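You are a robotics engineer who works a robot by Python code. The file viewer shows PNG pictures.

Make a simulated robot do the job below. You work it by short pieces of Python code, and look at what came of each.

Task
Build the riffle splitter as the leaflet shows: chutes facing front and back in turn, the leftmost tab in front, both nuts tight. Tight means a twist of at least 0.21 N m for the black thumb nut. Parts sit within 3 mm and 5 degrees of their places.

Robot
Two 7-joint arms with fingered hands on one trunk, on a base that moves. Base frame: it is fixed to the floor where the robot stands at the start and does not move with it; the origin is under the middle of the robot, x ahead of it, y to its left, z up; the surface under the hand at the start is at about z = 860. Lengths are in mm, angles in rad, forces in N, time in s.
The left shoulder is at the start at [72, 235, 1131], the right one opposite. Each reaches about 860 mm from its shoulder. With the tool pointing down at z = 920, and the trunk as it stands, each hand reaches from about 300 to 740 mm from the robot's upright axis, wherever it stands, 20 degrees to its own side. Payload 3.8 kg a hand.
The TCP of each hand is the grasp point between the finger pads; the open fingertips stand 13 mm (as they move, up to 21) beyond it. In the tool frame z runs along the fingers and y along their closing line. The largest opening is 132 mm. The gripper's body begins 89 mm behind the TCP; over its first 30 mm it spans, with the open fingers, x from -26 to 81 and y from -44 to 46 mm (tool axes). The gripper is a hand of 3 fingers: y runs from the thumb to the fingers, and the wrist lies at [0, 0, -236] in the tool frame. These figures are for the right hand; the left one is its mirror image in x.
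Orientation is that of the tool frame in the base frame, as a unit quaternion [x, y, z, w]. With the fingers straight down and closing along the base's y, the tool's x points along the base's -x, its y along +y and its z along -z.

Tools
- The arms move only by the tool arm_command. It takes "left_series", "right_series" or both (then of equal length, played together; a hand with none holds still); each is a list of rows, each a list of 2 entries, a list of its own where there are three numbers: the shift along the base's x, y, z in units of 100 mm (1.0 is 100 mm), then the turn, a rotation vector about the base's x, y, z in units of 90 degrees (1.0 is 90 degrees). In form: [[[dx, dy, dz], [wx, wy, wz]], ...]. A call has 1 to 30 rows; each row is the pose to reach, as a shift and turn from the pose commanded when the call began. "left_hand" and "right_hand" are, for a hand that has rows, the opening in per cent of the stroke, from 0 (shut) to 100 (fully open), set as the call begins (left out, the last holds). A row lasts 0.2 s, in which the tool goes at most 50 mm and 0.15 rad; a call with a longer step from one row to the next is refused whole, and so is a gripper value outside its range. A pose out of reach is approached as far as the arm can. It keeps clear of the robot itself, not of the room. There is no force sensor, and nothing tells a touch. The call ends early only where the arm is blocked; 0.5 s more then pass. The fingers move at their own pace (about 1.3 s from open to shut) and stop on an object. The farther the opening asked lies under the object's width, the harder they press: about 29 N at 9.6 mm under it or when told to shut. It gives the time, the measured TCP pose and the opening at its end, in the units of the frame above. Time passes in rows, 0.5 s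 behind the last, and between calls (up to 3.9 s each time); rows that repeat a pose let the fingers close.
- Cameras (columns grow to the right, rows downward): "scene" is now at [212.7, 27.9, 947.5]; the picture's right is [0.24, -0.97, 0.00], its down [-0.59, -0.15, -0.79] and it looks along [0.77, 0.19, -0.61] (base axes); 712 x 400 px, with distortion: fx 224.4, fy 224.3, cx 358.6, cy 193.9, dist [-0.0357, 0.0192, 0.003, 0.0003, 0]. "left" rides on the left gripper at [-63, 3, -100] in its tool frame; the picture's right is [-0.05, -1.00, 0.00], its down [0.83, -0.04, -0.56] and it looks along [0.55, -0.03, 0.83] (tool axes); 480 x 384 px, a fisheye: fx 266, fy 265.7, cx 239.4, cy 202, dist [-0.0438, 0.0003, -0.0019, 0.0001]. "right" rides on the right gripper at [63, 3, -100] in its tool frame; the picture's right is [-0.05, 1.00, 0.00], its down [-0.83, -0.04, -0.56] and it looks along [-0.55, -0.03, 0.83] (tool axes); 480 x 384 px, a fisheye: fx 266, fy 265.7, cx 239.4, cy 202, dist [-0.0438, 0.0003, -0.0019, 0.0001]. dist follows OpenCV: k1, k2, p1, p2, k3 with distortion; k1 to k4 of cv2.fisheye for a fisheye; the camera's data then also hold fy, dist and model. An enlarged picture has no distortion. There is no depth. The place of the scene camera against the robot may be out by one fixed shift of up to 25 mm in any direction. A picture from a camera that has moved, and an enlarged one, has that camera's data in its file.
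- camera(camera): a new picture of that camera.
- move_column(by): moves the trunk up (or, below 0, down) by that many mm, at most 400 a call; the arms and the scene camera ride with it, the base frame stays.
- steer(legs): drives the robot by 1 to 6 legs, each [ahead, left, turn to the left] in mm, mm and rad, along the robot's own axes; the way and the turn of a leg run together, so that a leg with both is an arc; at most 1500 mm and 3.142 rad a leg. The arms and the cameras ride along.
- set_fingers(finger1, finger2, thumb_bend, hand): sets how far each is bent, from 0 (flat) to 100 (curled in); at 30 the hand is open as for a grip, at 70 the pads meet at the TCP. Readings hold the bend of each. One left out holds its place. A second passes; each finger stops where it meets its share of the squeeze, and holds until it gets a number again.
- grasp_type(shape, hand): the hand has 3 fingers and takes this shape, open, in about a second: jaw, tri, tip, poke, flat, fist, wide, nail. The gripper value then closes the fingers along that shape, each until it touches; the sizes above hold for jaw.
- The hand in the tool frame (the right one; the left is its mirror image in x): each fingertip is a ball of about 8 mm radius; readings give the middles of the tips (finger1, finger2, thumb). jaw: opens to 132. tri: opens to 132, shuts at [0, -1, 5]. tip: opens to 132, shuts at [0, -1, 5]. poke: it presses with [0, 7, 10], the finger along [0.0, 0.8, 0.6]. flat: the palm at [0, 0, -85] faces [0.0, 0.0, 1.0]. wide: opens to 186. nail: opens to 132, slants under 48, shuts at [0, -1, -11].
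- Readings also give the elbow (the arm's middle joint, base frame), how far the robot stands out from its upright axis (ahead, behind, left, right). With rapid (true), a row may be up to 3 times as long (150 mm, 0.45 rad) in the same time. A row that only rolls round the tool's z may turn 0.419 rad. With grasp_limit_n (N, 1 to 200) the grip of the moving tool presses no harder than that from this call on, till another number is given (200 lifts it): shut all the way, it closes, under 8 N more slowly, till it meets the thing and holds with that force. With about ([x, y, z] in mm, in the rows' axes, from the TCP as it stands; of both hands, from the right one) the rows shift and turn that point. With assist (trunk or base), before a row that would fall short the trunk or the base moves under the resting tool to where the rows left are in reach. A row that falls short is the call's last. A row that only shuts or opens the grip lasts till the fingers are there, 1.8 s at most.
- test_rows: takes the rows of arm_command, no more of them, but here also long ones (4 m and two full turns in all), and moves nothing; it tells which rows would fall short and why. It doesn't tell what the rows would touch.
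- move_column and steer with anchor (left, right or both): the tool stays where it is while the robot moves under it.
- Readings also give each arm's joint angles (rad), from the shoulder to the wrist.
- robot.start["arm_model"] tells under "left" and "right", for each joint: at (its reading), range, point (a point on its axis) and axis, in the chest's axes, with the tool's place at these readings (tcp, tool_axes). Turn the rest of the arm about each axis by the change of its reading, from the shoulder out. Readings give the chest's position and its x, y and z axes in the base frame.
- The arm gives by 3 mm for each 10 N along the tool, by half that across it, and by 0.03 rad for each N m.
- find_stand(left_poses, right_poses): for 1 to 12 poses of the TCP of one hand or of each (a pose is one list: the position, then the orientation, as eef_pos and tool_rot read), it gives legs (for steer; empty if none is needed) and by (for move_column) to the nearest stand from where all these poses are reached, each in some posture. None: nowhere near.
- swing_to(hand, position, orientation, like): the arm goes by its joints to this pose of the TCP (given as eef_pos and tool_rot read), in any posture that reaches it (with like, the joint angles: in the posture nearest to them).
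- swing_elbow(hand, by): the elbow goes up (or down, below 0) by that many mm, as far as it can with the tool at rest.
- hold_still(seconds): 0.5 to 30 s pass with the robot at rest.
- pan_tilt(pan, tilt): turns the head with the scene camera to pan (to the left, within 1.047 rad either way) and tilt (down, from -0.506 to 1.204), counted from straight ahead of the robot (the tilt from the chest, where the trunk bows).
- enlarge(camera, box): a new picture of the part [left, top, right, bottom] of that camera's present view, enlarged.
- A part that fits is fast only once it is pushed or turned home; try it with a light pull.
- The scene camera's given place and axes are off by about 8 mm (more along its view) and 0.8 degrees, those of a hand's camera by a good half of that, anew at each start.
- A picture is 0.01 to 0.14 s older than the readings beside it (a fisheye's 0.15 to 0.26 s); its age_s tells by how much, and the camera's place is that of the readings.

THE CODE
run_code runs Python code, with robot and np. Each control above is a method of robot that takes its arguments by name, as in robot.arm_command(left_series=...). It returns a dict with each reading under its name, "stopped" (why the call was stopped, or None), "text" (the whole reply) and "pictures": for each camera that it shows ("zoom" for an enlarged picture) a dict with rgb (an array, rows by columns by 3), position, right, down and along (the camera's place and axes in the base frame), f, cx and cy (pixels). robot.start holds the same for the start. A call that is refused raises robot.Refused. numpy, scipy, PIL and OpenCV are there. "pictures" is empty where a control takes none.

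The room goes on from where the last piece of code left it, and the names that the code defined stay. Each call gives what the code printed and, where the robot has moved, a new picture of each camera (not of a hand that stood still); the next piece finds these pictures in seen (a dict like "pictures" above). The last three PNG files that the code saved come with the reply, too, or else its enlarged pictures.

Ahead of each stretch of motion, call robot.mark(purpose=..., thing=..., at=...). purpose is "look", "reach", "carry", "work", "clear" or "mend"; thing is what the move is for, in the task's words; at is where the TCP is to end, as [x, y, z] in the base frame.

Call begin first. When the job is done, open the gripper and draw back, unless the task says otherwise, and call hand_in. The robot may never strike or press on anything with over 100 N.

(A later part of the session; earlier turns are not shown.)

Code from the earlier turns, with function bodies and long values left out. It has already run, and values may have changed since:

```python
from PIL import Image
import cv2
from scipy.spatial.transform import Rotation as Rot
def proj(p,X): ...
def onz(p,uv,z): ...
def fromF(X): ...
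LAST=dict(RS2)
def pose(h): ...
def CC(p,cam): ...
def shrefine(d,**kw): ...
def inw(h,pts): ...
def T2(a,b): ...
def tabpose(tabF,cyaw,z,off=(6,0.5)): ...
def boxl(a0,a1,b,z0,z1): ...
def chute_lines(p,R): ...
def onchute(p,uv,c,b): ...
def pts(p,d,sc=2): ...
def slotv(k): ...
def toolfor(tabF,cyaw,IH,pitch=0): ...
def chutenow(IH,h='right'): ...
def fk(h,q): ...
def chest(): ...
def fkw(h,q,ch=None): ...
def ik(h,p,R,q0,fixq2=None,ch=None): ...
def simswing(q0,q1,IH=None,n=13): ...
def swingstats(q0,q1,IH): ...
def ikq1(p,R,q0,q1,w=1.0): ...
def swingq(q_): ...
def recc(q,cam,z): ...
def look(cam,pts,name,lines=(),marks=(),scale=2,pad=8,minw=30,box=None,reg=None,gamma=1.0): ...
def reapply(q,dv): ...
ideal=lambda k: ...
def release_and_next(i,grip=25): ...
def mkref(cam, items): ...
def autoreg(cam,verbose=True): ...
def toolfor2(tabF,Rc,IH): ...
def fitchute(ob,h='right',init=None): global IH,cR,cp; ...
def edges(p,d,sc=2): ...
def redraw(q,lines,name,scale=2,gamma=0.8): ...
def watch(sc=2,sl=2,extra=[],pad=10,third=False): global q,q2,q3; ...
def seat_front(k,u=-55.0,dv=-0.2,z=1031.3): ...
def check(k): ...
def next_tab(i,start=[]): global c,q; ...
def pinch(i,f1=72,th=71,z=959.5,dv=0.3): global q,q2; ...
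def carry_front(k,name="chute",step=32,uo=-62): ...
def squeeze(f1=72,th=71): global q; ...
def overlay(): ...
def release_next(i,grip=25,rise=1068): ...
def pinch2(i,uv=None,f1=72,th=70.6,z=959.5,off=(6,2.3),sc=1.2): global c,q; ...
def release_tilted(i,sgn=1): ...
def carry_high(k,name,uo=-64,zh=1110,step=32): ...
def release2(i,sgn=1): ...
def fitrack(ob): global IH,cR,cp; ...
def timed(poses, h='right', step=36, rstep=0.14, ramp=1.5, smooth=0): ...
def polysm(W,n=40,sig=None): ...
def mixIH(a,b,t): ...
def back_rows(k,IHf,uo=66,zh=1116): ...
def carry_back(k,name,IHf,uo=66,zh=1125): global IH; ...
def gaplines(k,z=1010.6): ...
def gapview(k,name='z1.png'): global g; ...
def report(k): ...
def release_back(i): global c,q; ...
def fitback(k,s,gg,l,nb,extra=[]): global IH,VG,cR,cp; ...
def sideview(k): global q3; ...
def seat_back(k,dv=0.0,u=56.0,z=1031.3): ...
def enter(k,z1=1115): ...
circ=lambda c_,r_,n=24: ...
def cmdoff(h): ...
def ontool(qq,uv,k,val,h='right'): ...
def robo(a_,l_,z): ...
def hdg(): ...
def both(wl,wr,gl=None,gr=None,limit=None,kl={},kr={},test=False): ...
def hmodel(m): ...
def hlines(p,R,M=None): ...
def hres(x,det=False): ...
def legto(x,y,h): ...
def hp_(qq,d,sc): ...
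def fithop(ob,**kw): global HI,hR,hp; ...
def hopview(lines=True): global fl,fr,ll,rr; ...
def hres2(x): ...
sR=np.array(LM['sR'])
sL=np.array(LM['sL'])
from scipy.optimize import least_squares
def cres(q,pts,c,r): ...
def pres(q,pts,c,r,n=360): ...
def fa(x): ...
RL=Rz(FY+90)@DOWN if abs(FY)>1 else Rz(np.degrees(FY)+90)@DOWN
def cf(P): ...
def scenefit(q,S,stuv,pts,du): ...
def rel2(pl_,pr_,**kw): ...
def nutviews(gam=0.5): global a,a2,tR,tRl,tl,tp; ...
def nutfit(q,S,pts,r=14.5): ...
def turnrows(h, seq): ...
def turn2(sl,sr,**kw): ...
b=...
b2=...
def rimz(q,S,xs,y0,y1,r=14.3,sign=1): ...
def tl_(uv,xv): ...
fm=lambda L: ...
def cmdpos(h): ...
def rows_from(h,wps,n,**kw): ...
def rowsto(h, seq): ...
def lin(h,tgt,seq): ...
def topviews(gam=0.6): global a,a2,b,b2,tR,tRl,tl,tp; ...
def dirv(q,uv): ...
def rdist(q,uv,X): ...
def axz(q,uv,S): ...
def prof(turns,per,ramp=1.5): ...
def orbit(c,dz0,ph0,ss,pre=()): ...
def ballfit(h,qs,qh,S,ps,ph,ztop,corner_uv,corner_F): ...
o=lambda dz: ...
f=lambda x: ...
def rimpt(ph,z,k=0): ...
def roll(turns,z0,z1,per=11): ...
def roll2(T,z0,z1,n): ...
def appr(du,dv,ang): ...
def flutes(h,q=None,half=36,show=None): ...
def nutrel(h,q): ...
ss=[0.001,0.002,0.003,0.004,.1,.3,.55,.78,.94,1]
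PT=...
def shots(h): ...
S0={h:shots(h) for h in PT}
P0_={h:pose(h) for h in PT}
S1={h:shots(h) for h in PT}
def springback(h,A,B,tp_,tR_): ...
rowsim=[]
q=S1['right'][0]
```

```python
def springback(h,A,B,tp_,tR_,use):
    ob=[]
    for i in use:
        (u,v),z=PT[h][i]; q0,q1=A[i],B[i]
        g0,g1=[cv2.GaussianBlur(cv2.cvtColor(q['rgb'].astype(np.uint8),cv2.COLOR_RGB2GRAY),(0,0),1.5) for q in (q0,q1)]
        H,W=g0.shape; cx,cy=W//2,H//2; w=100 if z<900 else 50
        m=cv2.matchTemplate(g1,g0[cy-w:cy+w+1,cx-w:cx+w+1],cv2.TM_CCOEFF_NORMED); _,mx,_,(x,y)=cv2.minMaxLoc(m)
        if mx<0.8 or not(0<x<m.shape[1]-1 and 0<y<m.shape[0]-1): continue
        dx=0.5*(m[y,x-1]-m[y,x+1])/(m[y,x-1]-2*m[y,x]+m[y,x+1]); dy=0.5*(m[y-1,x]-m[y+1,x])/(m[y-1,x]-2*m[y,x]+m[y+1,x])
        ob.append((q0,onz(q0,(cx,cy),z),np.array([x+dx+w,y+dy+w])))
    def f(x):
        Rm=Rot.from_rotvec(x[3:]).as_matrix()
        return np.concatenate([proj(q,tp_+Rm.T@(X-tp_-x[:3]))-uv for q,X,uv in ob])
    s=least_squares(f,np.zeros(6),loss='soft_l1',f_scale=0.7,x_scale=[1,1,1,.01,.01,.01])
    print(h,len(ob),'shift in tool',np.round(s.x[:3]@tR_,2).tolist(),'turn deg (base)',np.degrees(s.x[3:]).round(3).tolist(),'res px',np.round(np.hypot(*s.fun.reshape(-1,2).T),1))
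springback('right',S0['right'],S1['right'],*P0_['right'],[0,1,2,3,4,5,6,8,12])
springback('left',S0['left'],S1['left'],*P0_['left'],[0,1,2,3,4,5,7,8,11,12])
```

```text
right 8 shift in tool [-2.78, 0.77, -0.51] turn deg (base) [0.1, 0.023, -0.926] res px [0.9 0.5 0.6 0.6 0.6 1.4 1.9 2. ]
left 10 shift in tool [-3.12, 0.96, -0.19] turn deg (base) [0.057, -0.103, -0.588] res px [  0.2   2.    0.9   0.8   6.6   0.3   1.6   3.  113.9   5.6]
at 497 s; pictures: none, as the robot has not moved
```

```python
springback('left',S0['left'],S1['left'],*P0_['left'],[0,1,2,3,4,7,8])
springback('left',S0['left'],S1['left'],*P0_['left'],[0,1,2,3,5,7,8])
springback('right',S0['right'],S1['right'],*P0_['right'],[0,1,2,3,4,5,8,12])
endL=fromF([-50,235,1125]); endR=fromF([-50,-235,1125])
pl,Rl=pose('left'); pr,Rr_=pose('right')
both([(pl+[0,0,55],None),(endL,RL)],[(pr+[0,0,55],None),(endR,RL)],test=True)
```

```text
left 7 shift in tool [-2.99, 0.95, -0.41] turn deg (base) [0.085, -0.084, -0.528] res px [0.5 0.2 0.6 0.2 5.6 4.3 1.3]
left 7 shift in tool [-3.2, 0.95, -0.21] turn deg (base) [0.004, -0.075, -0.557] res px [0.2 1.  0.3 1.  0.3 0.7 4.1]
right 8 shift in tool [-2.78, 0.77, -0.51] turn deg (base) [0.1, 0.023, -0.926] res px [0.9 0.5 0.6 0.6 0.6 1.4 1.9 2. ]
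6 every row is in reach
left fingertips at the last pose, as now bent (base frame): [[263.0, 446.0, 1121.0], [260.0, 422.0, 1121.0], [313.0, 430.0, 1122.0]]
right fingertips at the last pose, as now bent (base frame): [[218.0, -46.0, 1119.0], [221.0, -23.0, 1118.0], [272.0, -39.0, 1120.0]]
at 497 s; pictures: scene
```

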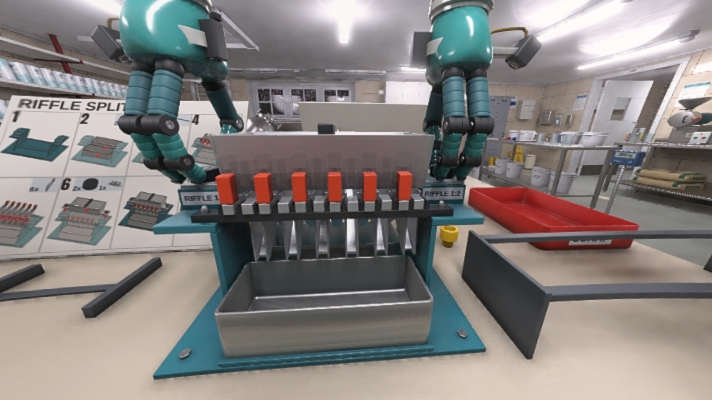

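```python
robot.mark(purpose='clear',thing='riffle splitter',at=endR.round(1).tolist())
rel2([(0,0,6),(0,1,22),(0,4,42),(0,8,56)],[(0,0,6),(0,-1,22),(0,-4,42),(0,-8,56)])
V1={h:robot.camera(camera=h)['pictures'][h] for h in ('left','right')}
both([(endL,RL)],[(endR,RL)],gl=100,gr=100,kl=dict(step=25,ramp=2),kr=dict(step=25,ramp=2))
autoreg('scene')
z=robot.enlarge(camera='scene',box=[130,110,510,390])['pictures']['zoom']; Image.fromarray(z['rgb'].astype(np.uint8)).resize((z['rgb'].shape[1]*2,z['rgb'].shape[0]*2),Image.LANCZOS).save('s.png')
Image.fromarray(np.hstack([cv2.resize(V1[h]['rgb'].astype(np.uint8),(960,768),interpolation=cv2.INTER_CUBIC) for h in V1])).save('c.png')
```

```text
t=497.9 left: [ 330.3  336.2 1089. ] yaw 70.94 tilt [0.27, -0.37] open 34.8 | right: [ 301.6   48.7 1089. ] yaw 80.83 tilt [0.0, 0.0] open 33.9 | base [-168.5, 228.5, -0.099] chest [-188.1, 236.3, 1184.6] stopped None  
F [   1.8  143.5 1089. ] [  -0.3 -145.5 1089. ]
t=499.7 left: [ 287.5  431.7 1124.5] yaw 84.65 tilt [0.08, 0.08] open 130.9 | right: [ 243.   -34.1 1125.6] yaw 84.73 tilt [0.17, 0.15] open 131.1 | base [-168.5, 228.5, -0.099] chest [-188.0, 236.1, 1184.6] stopped None  
[0.99, 0.98, 0.97, 0.94] refine scene [-0.3  0.   0.2] [-0.5  0.3 -0.1] res [0.02, 0.05, 0.04, 0.05]
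at 500 s; pictures: scene, right, left, s.png, c.png
```

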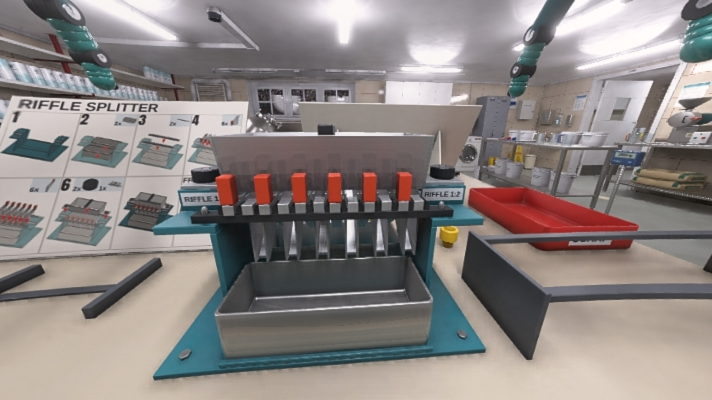

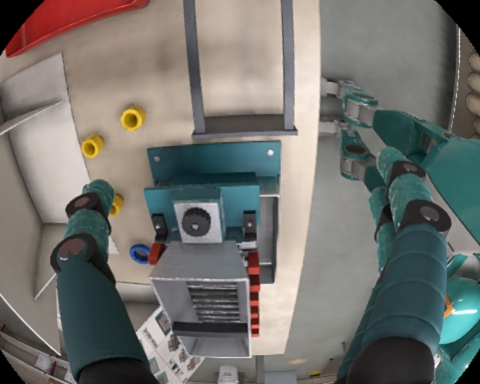

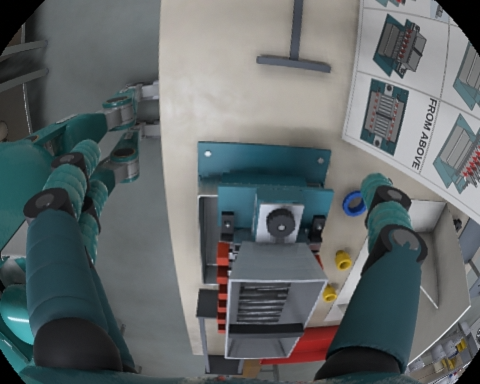

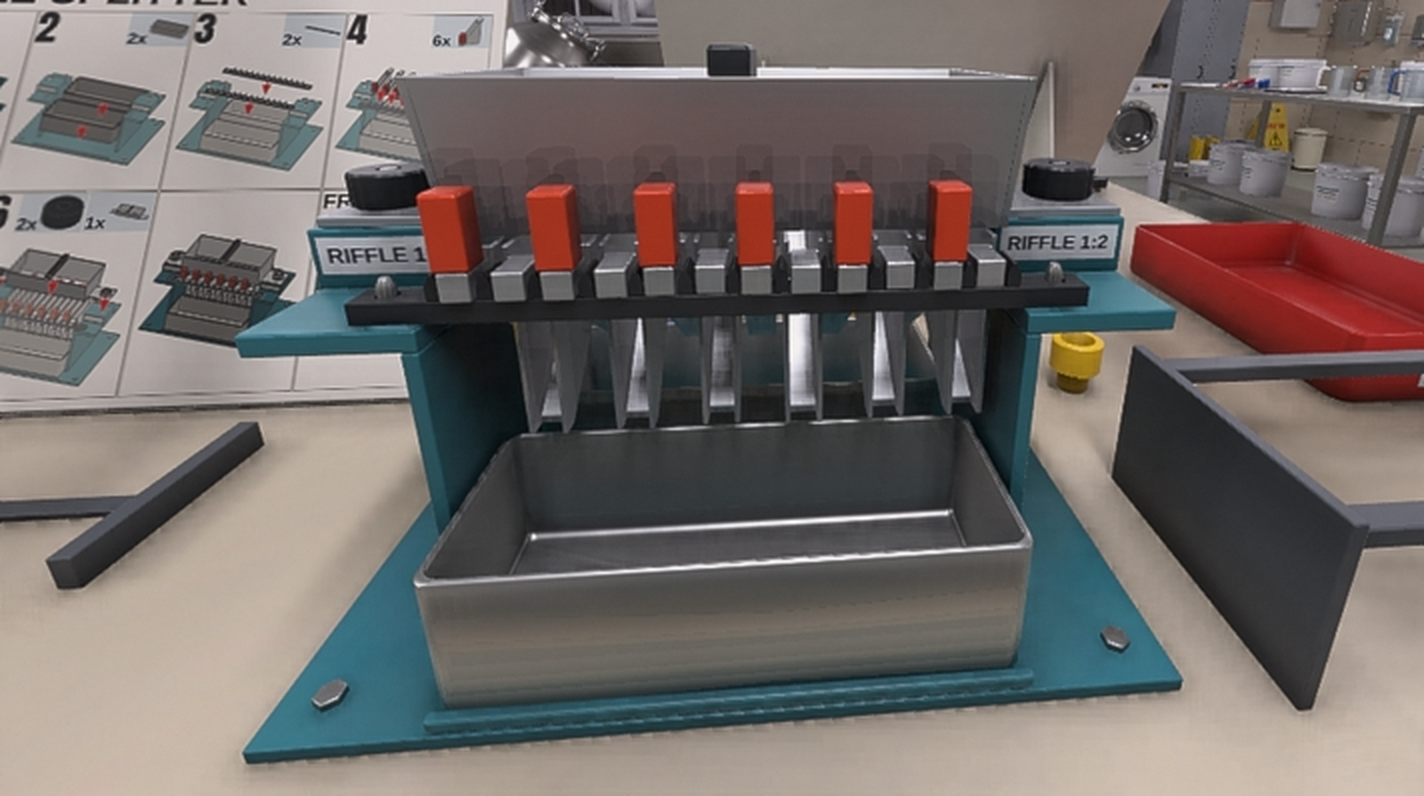

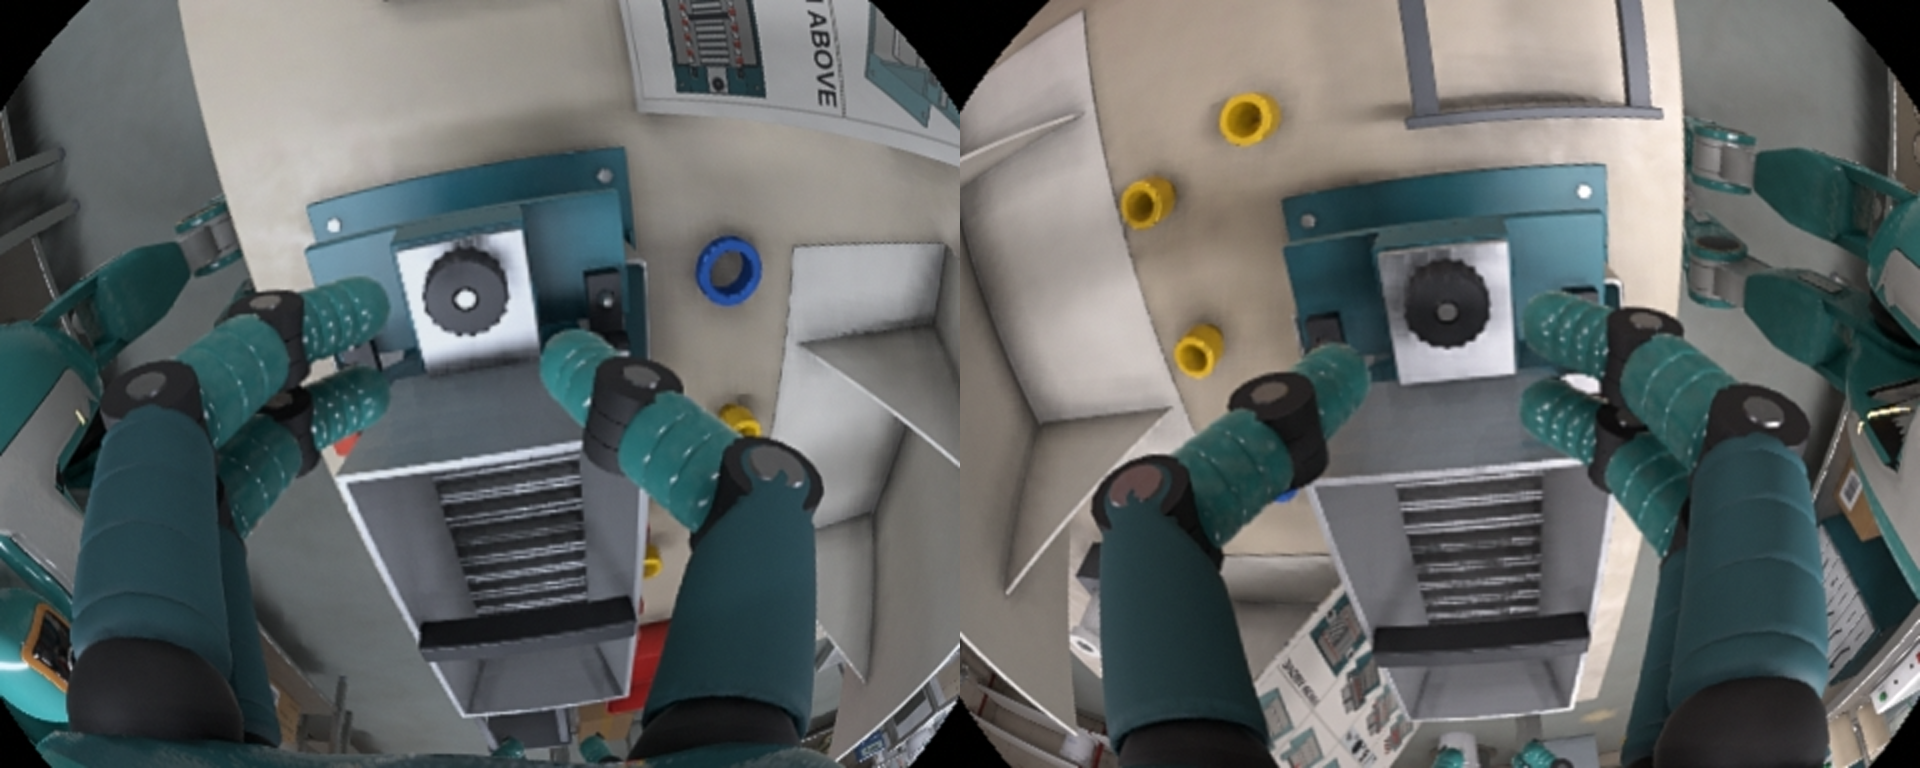

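```python
def Z(cam,box,w=None):
    im=robot.enlarge(camera=cam,box=box)['pictures']['zoom']['rgb'].astype(np.uint8); return im
A_=[Z('left',[185,135,345,365]),Z('right',[135,135,295,365]),Z('left',[345,65,450,165])]
H=800; Image.fromarray(np.hstack([cv2.resize(i,(int(i.shape[1]*H/i.shape[0]),H),interpolation=cv2.INTER_CUBIC) for i in A_])).save('c.png')
g1=look('scene',[sR+np.array([0,-24,-24]),sR+np.array([0,24,4])],None,pad=2,gamma=0.6); g2=look('scene',[sL+np.array([0,-24,-24]),sL+np.array([0,24,4])],None,pad=2,gamma=0.6)
Image.fromarray(np.hstack([cv2.resize(q['im'],(950,531)) for q in (g2,g1)])).save('a.png')
```

```text
at 500 s; pictures: a.png
```

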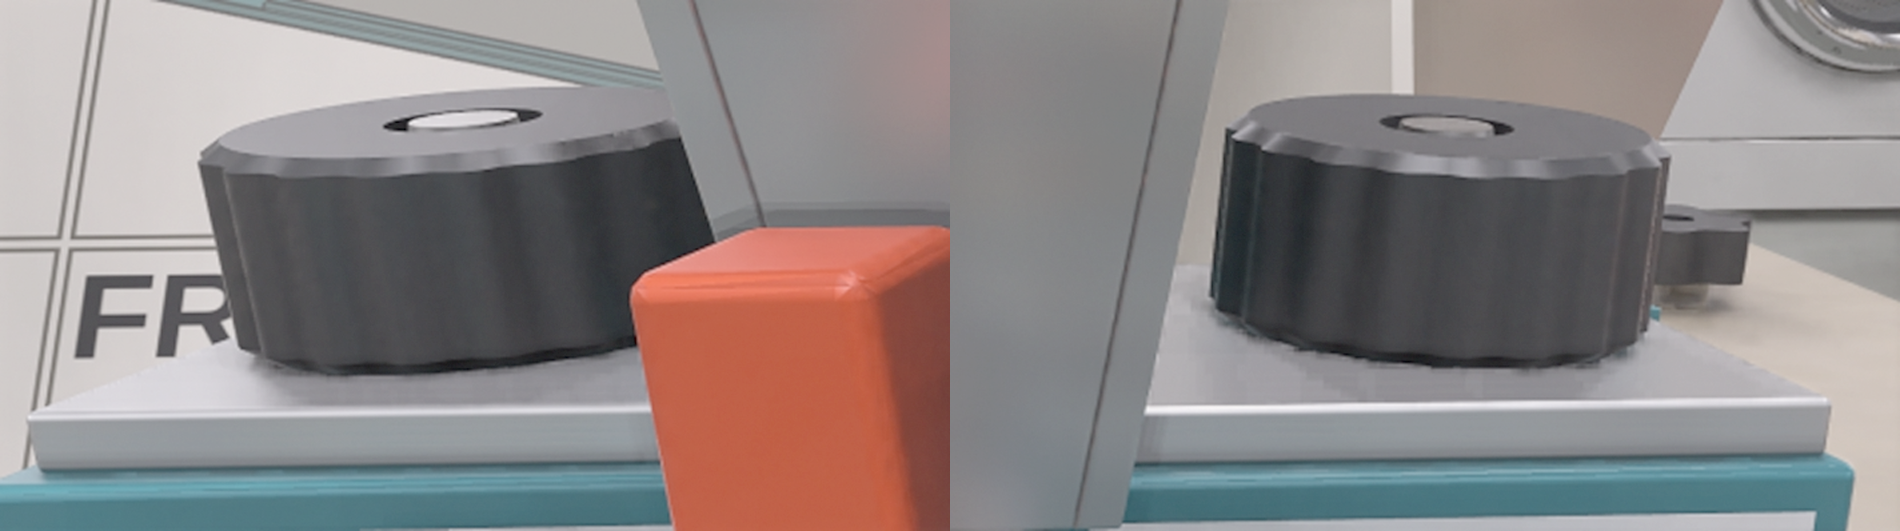

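```python
Image.fromarray(np.hstack([cv2.resize(i,(int(i.shape[1]*640/i.shape[0]),640),interpolation=cv2.INTER_CUBIC) for i in A_])).save('final_top.png'); print([i.shape for i in A_])
```

```text
[(480, 480, 3), (480, 480, 3), (480, 480, 3)]
at 500 s; pictures: final_top.png
```

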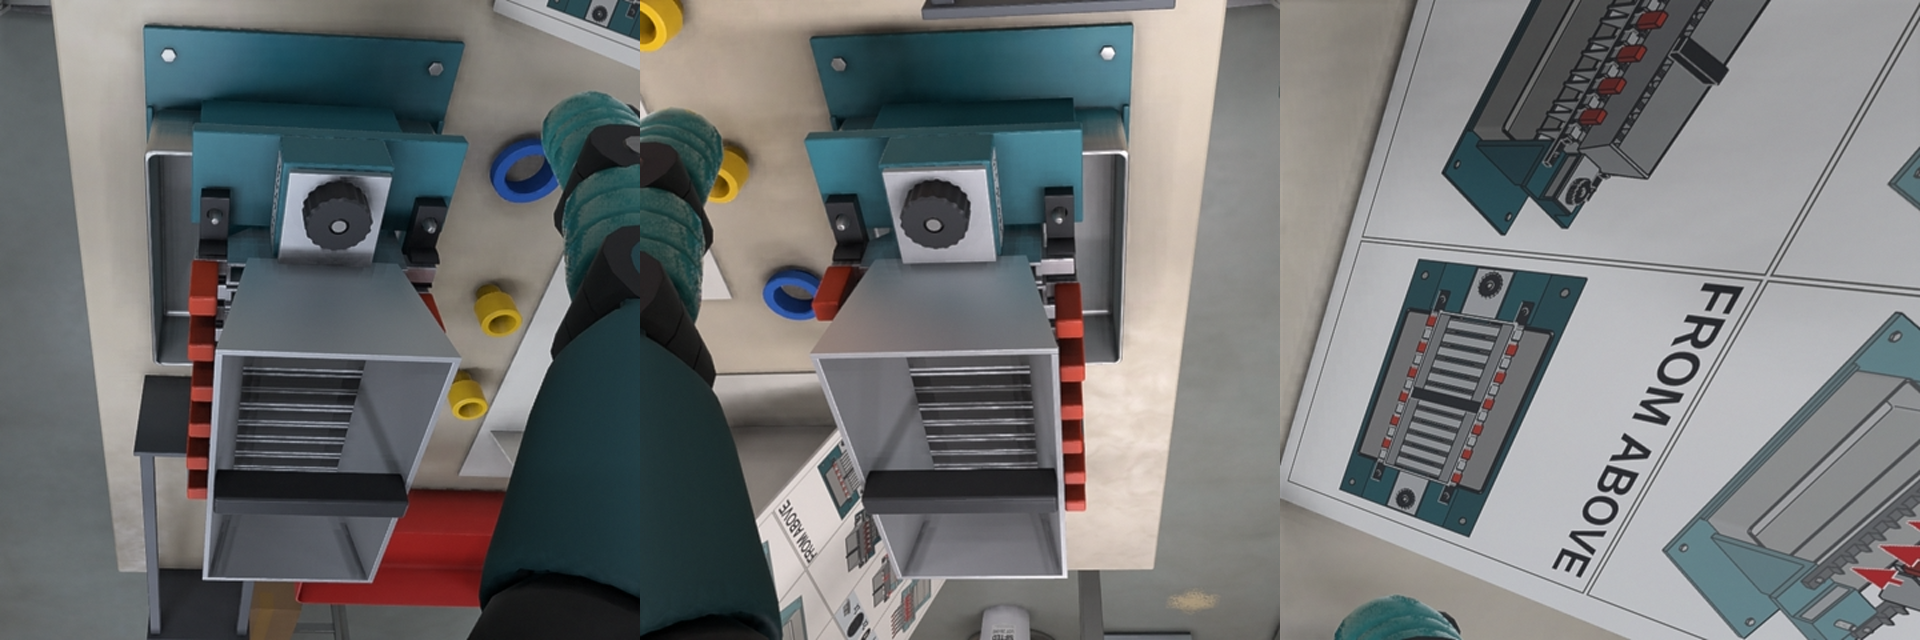

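Request:
hand_in()

```text
Handed in.
```

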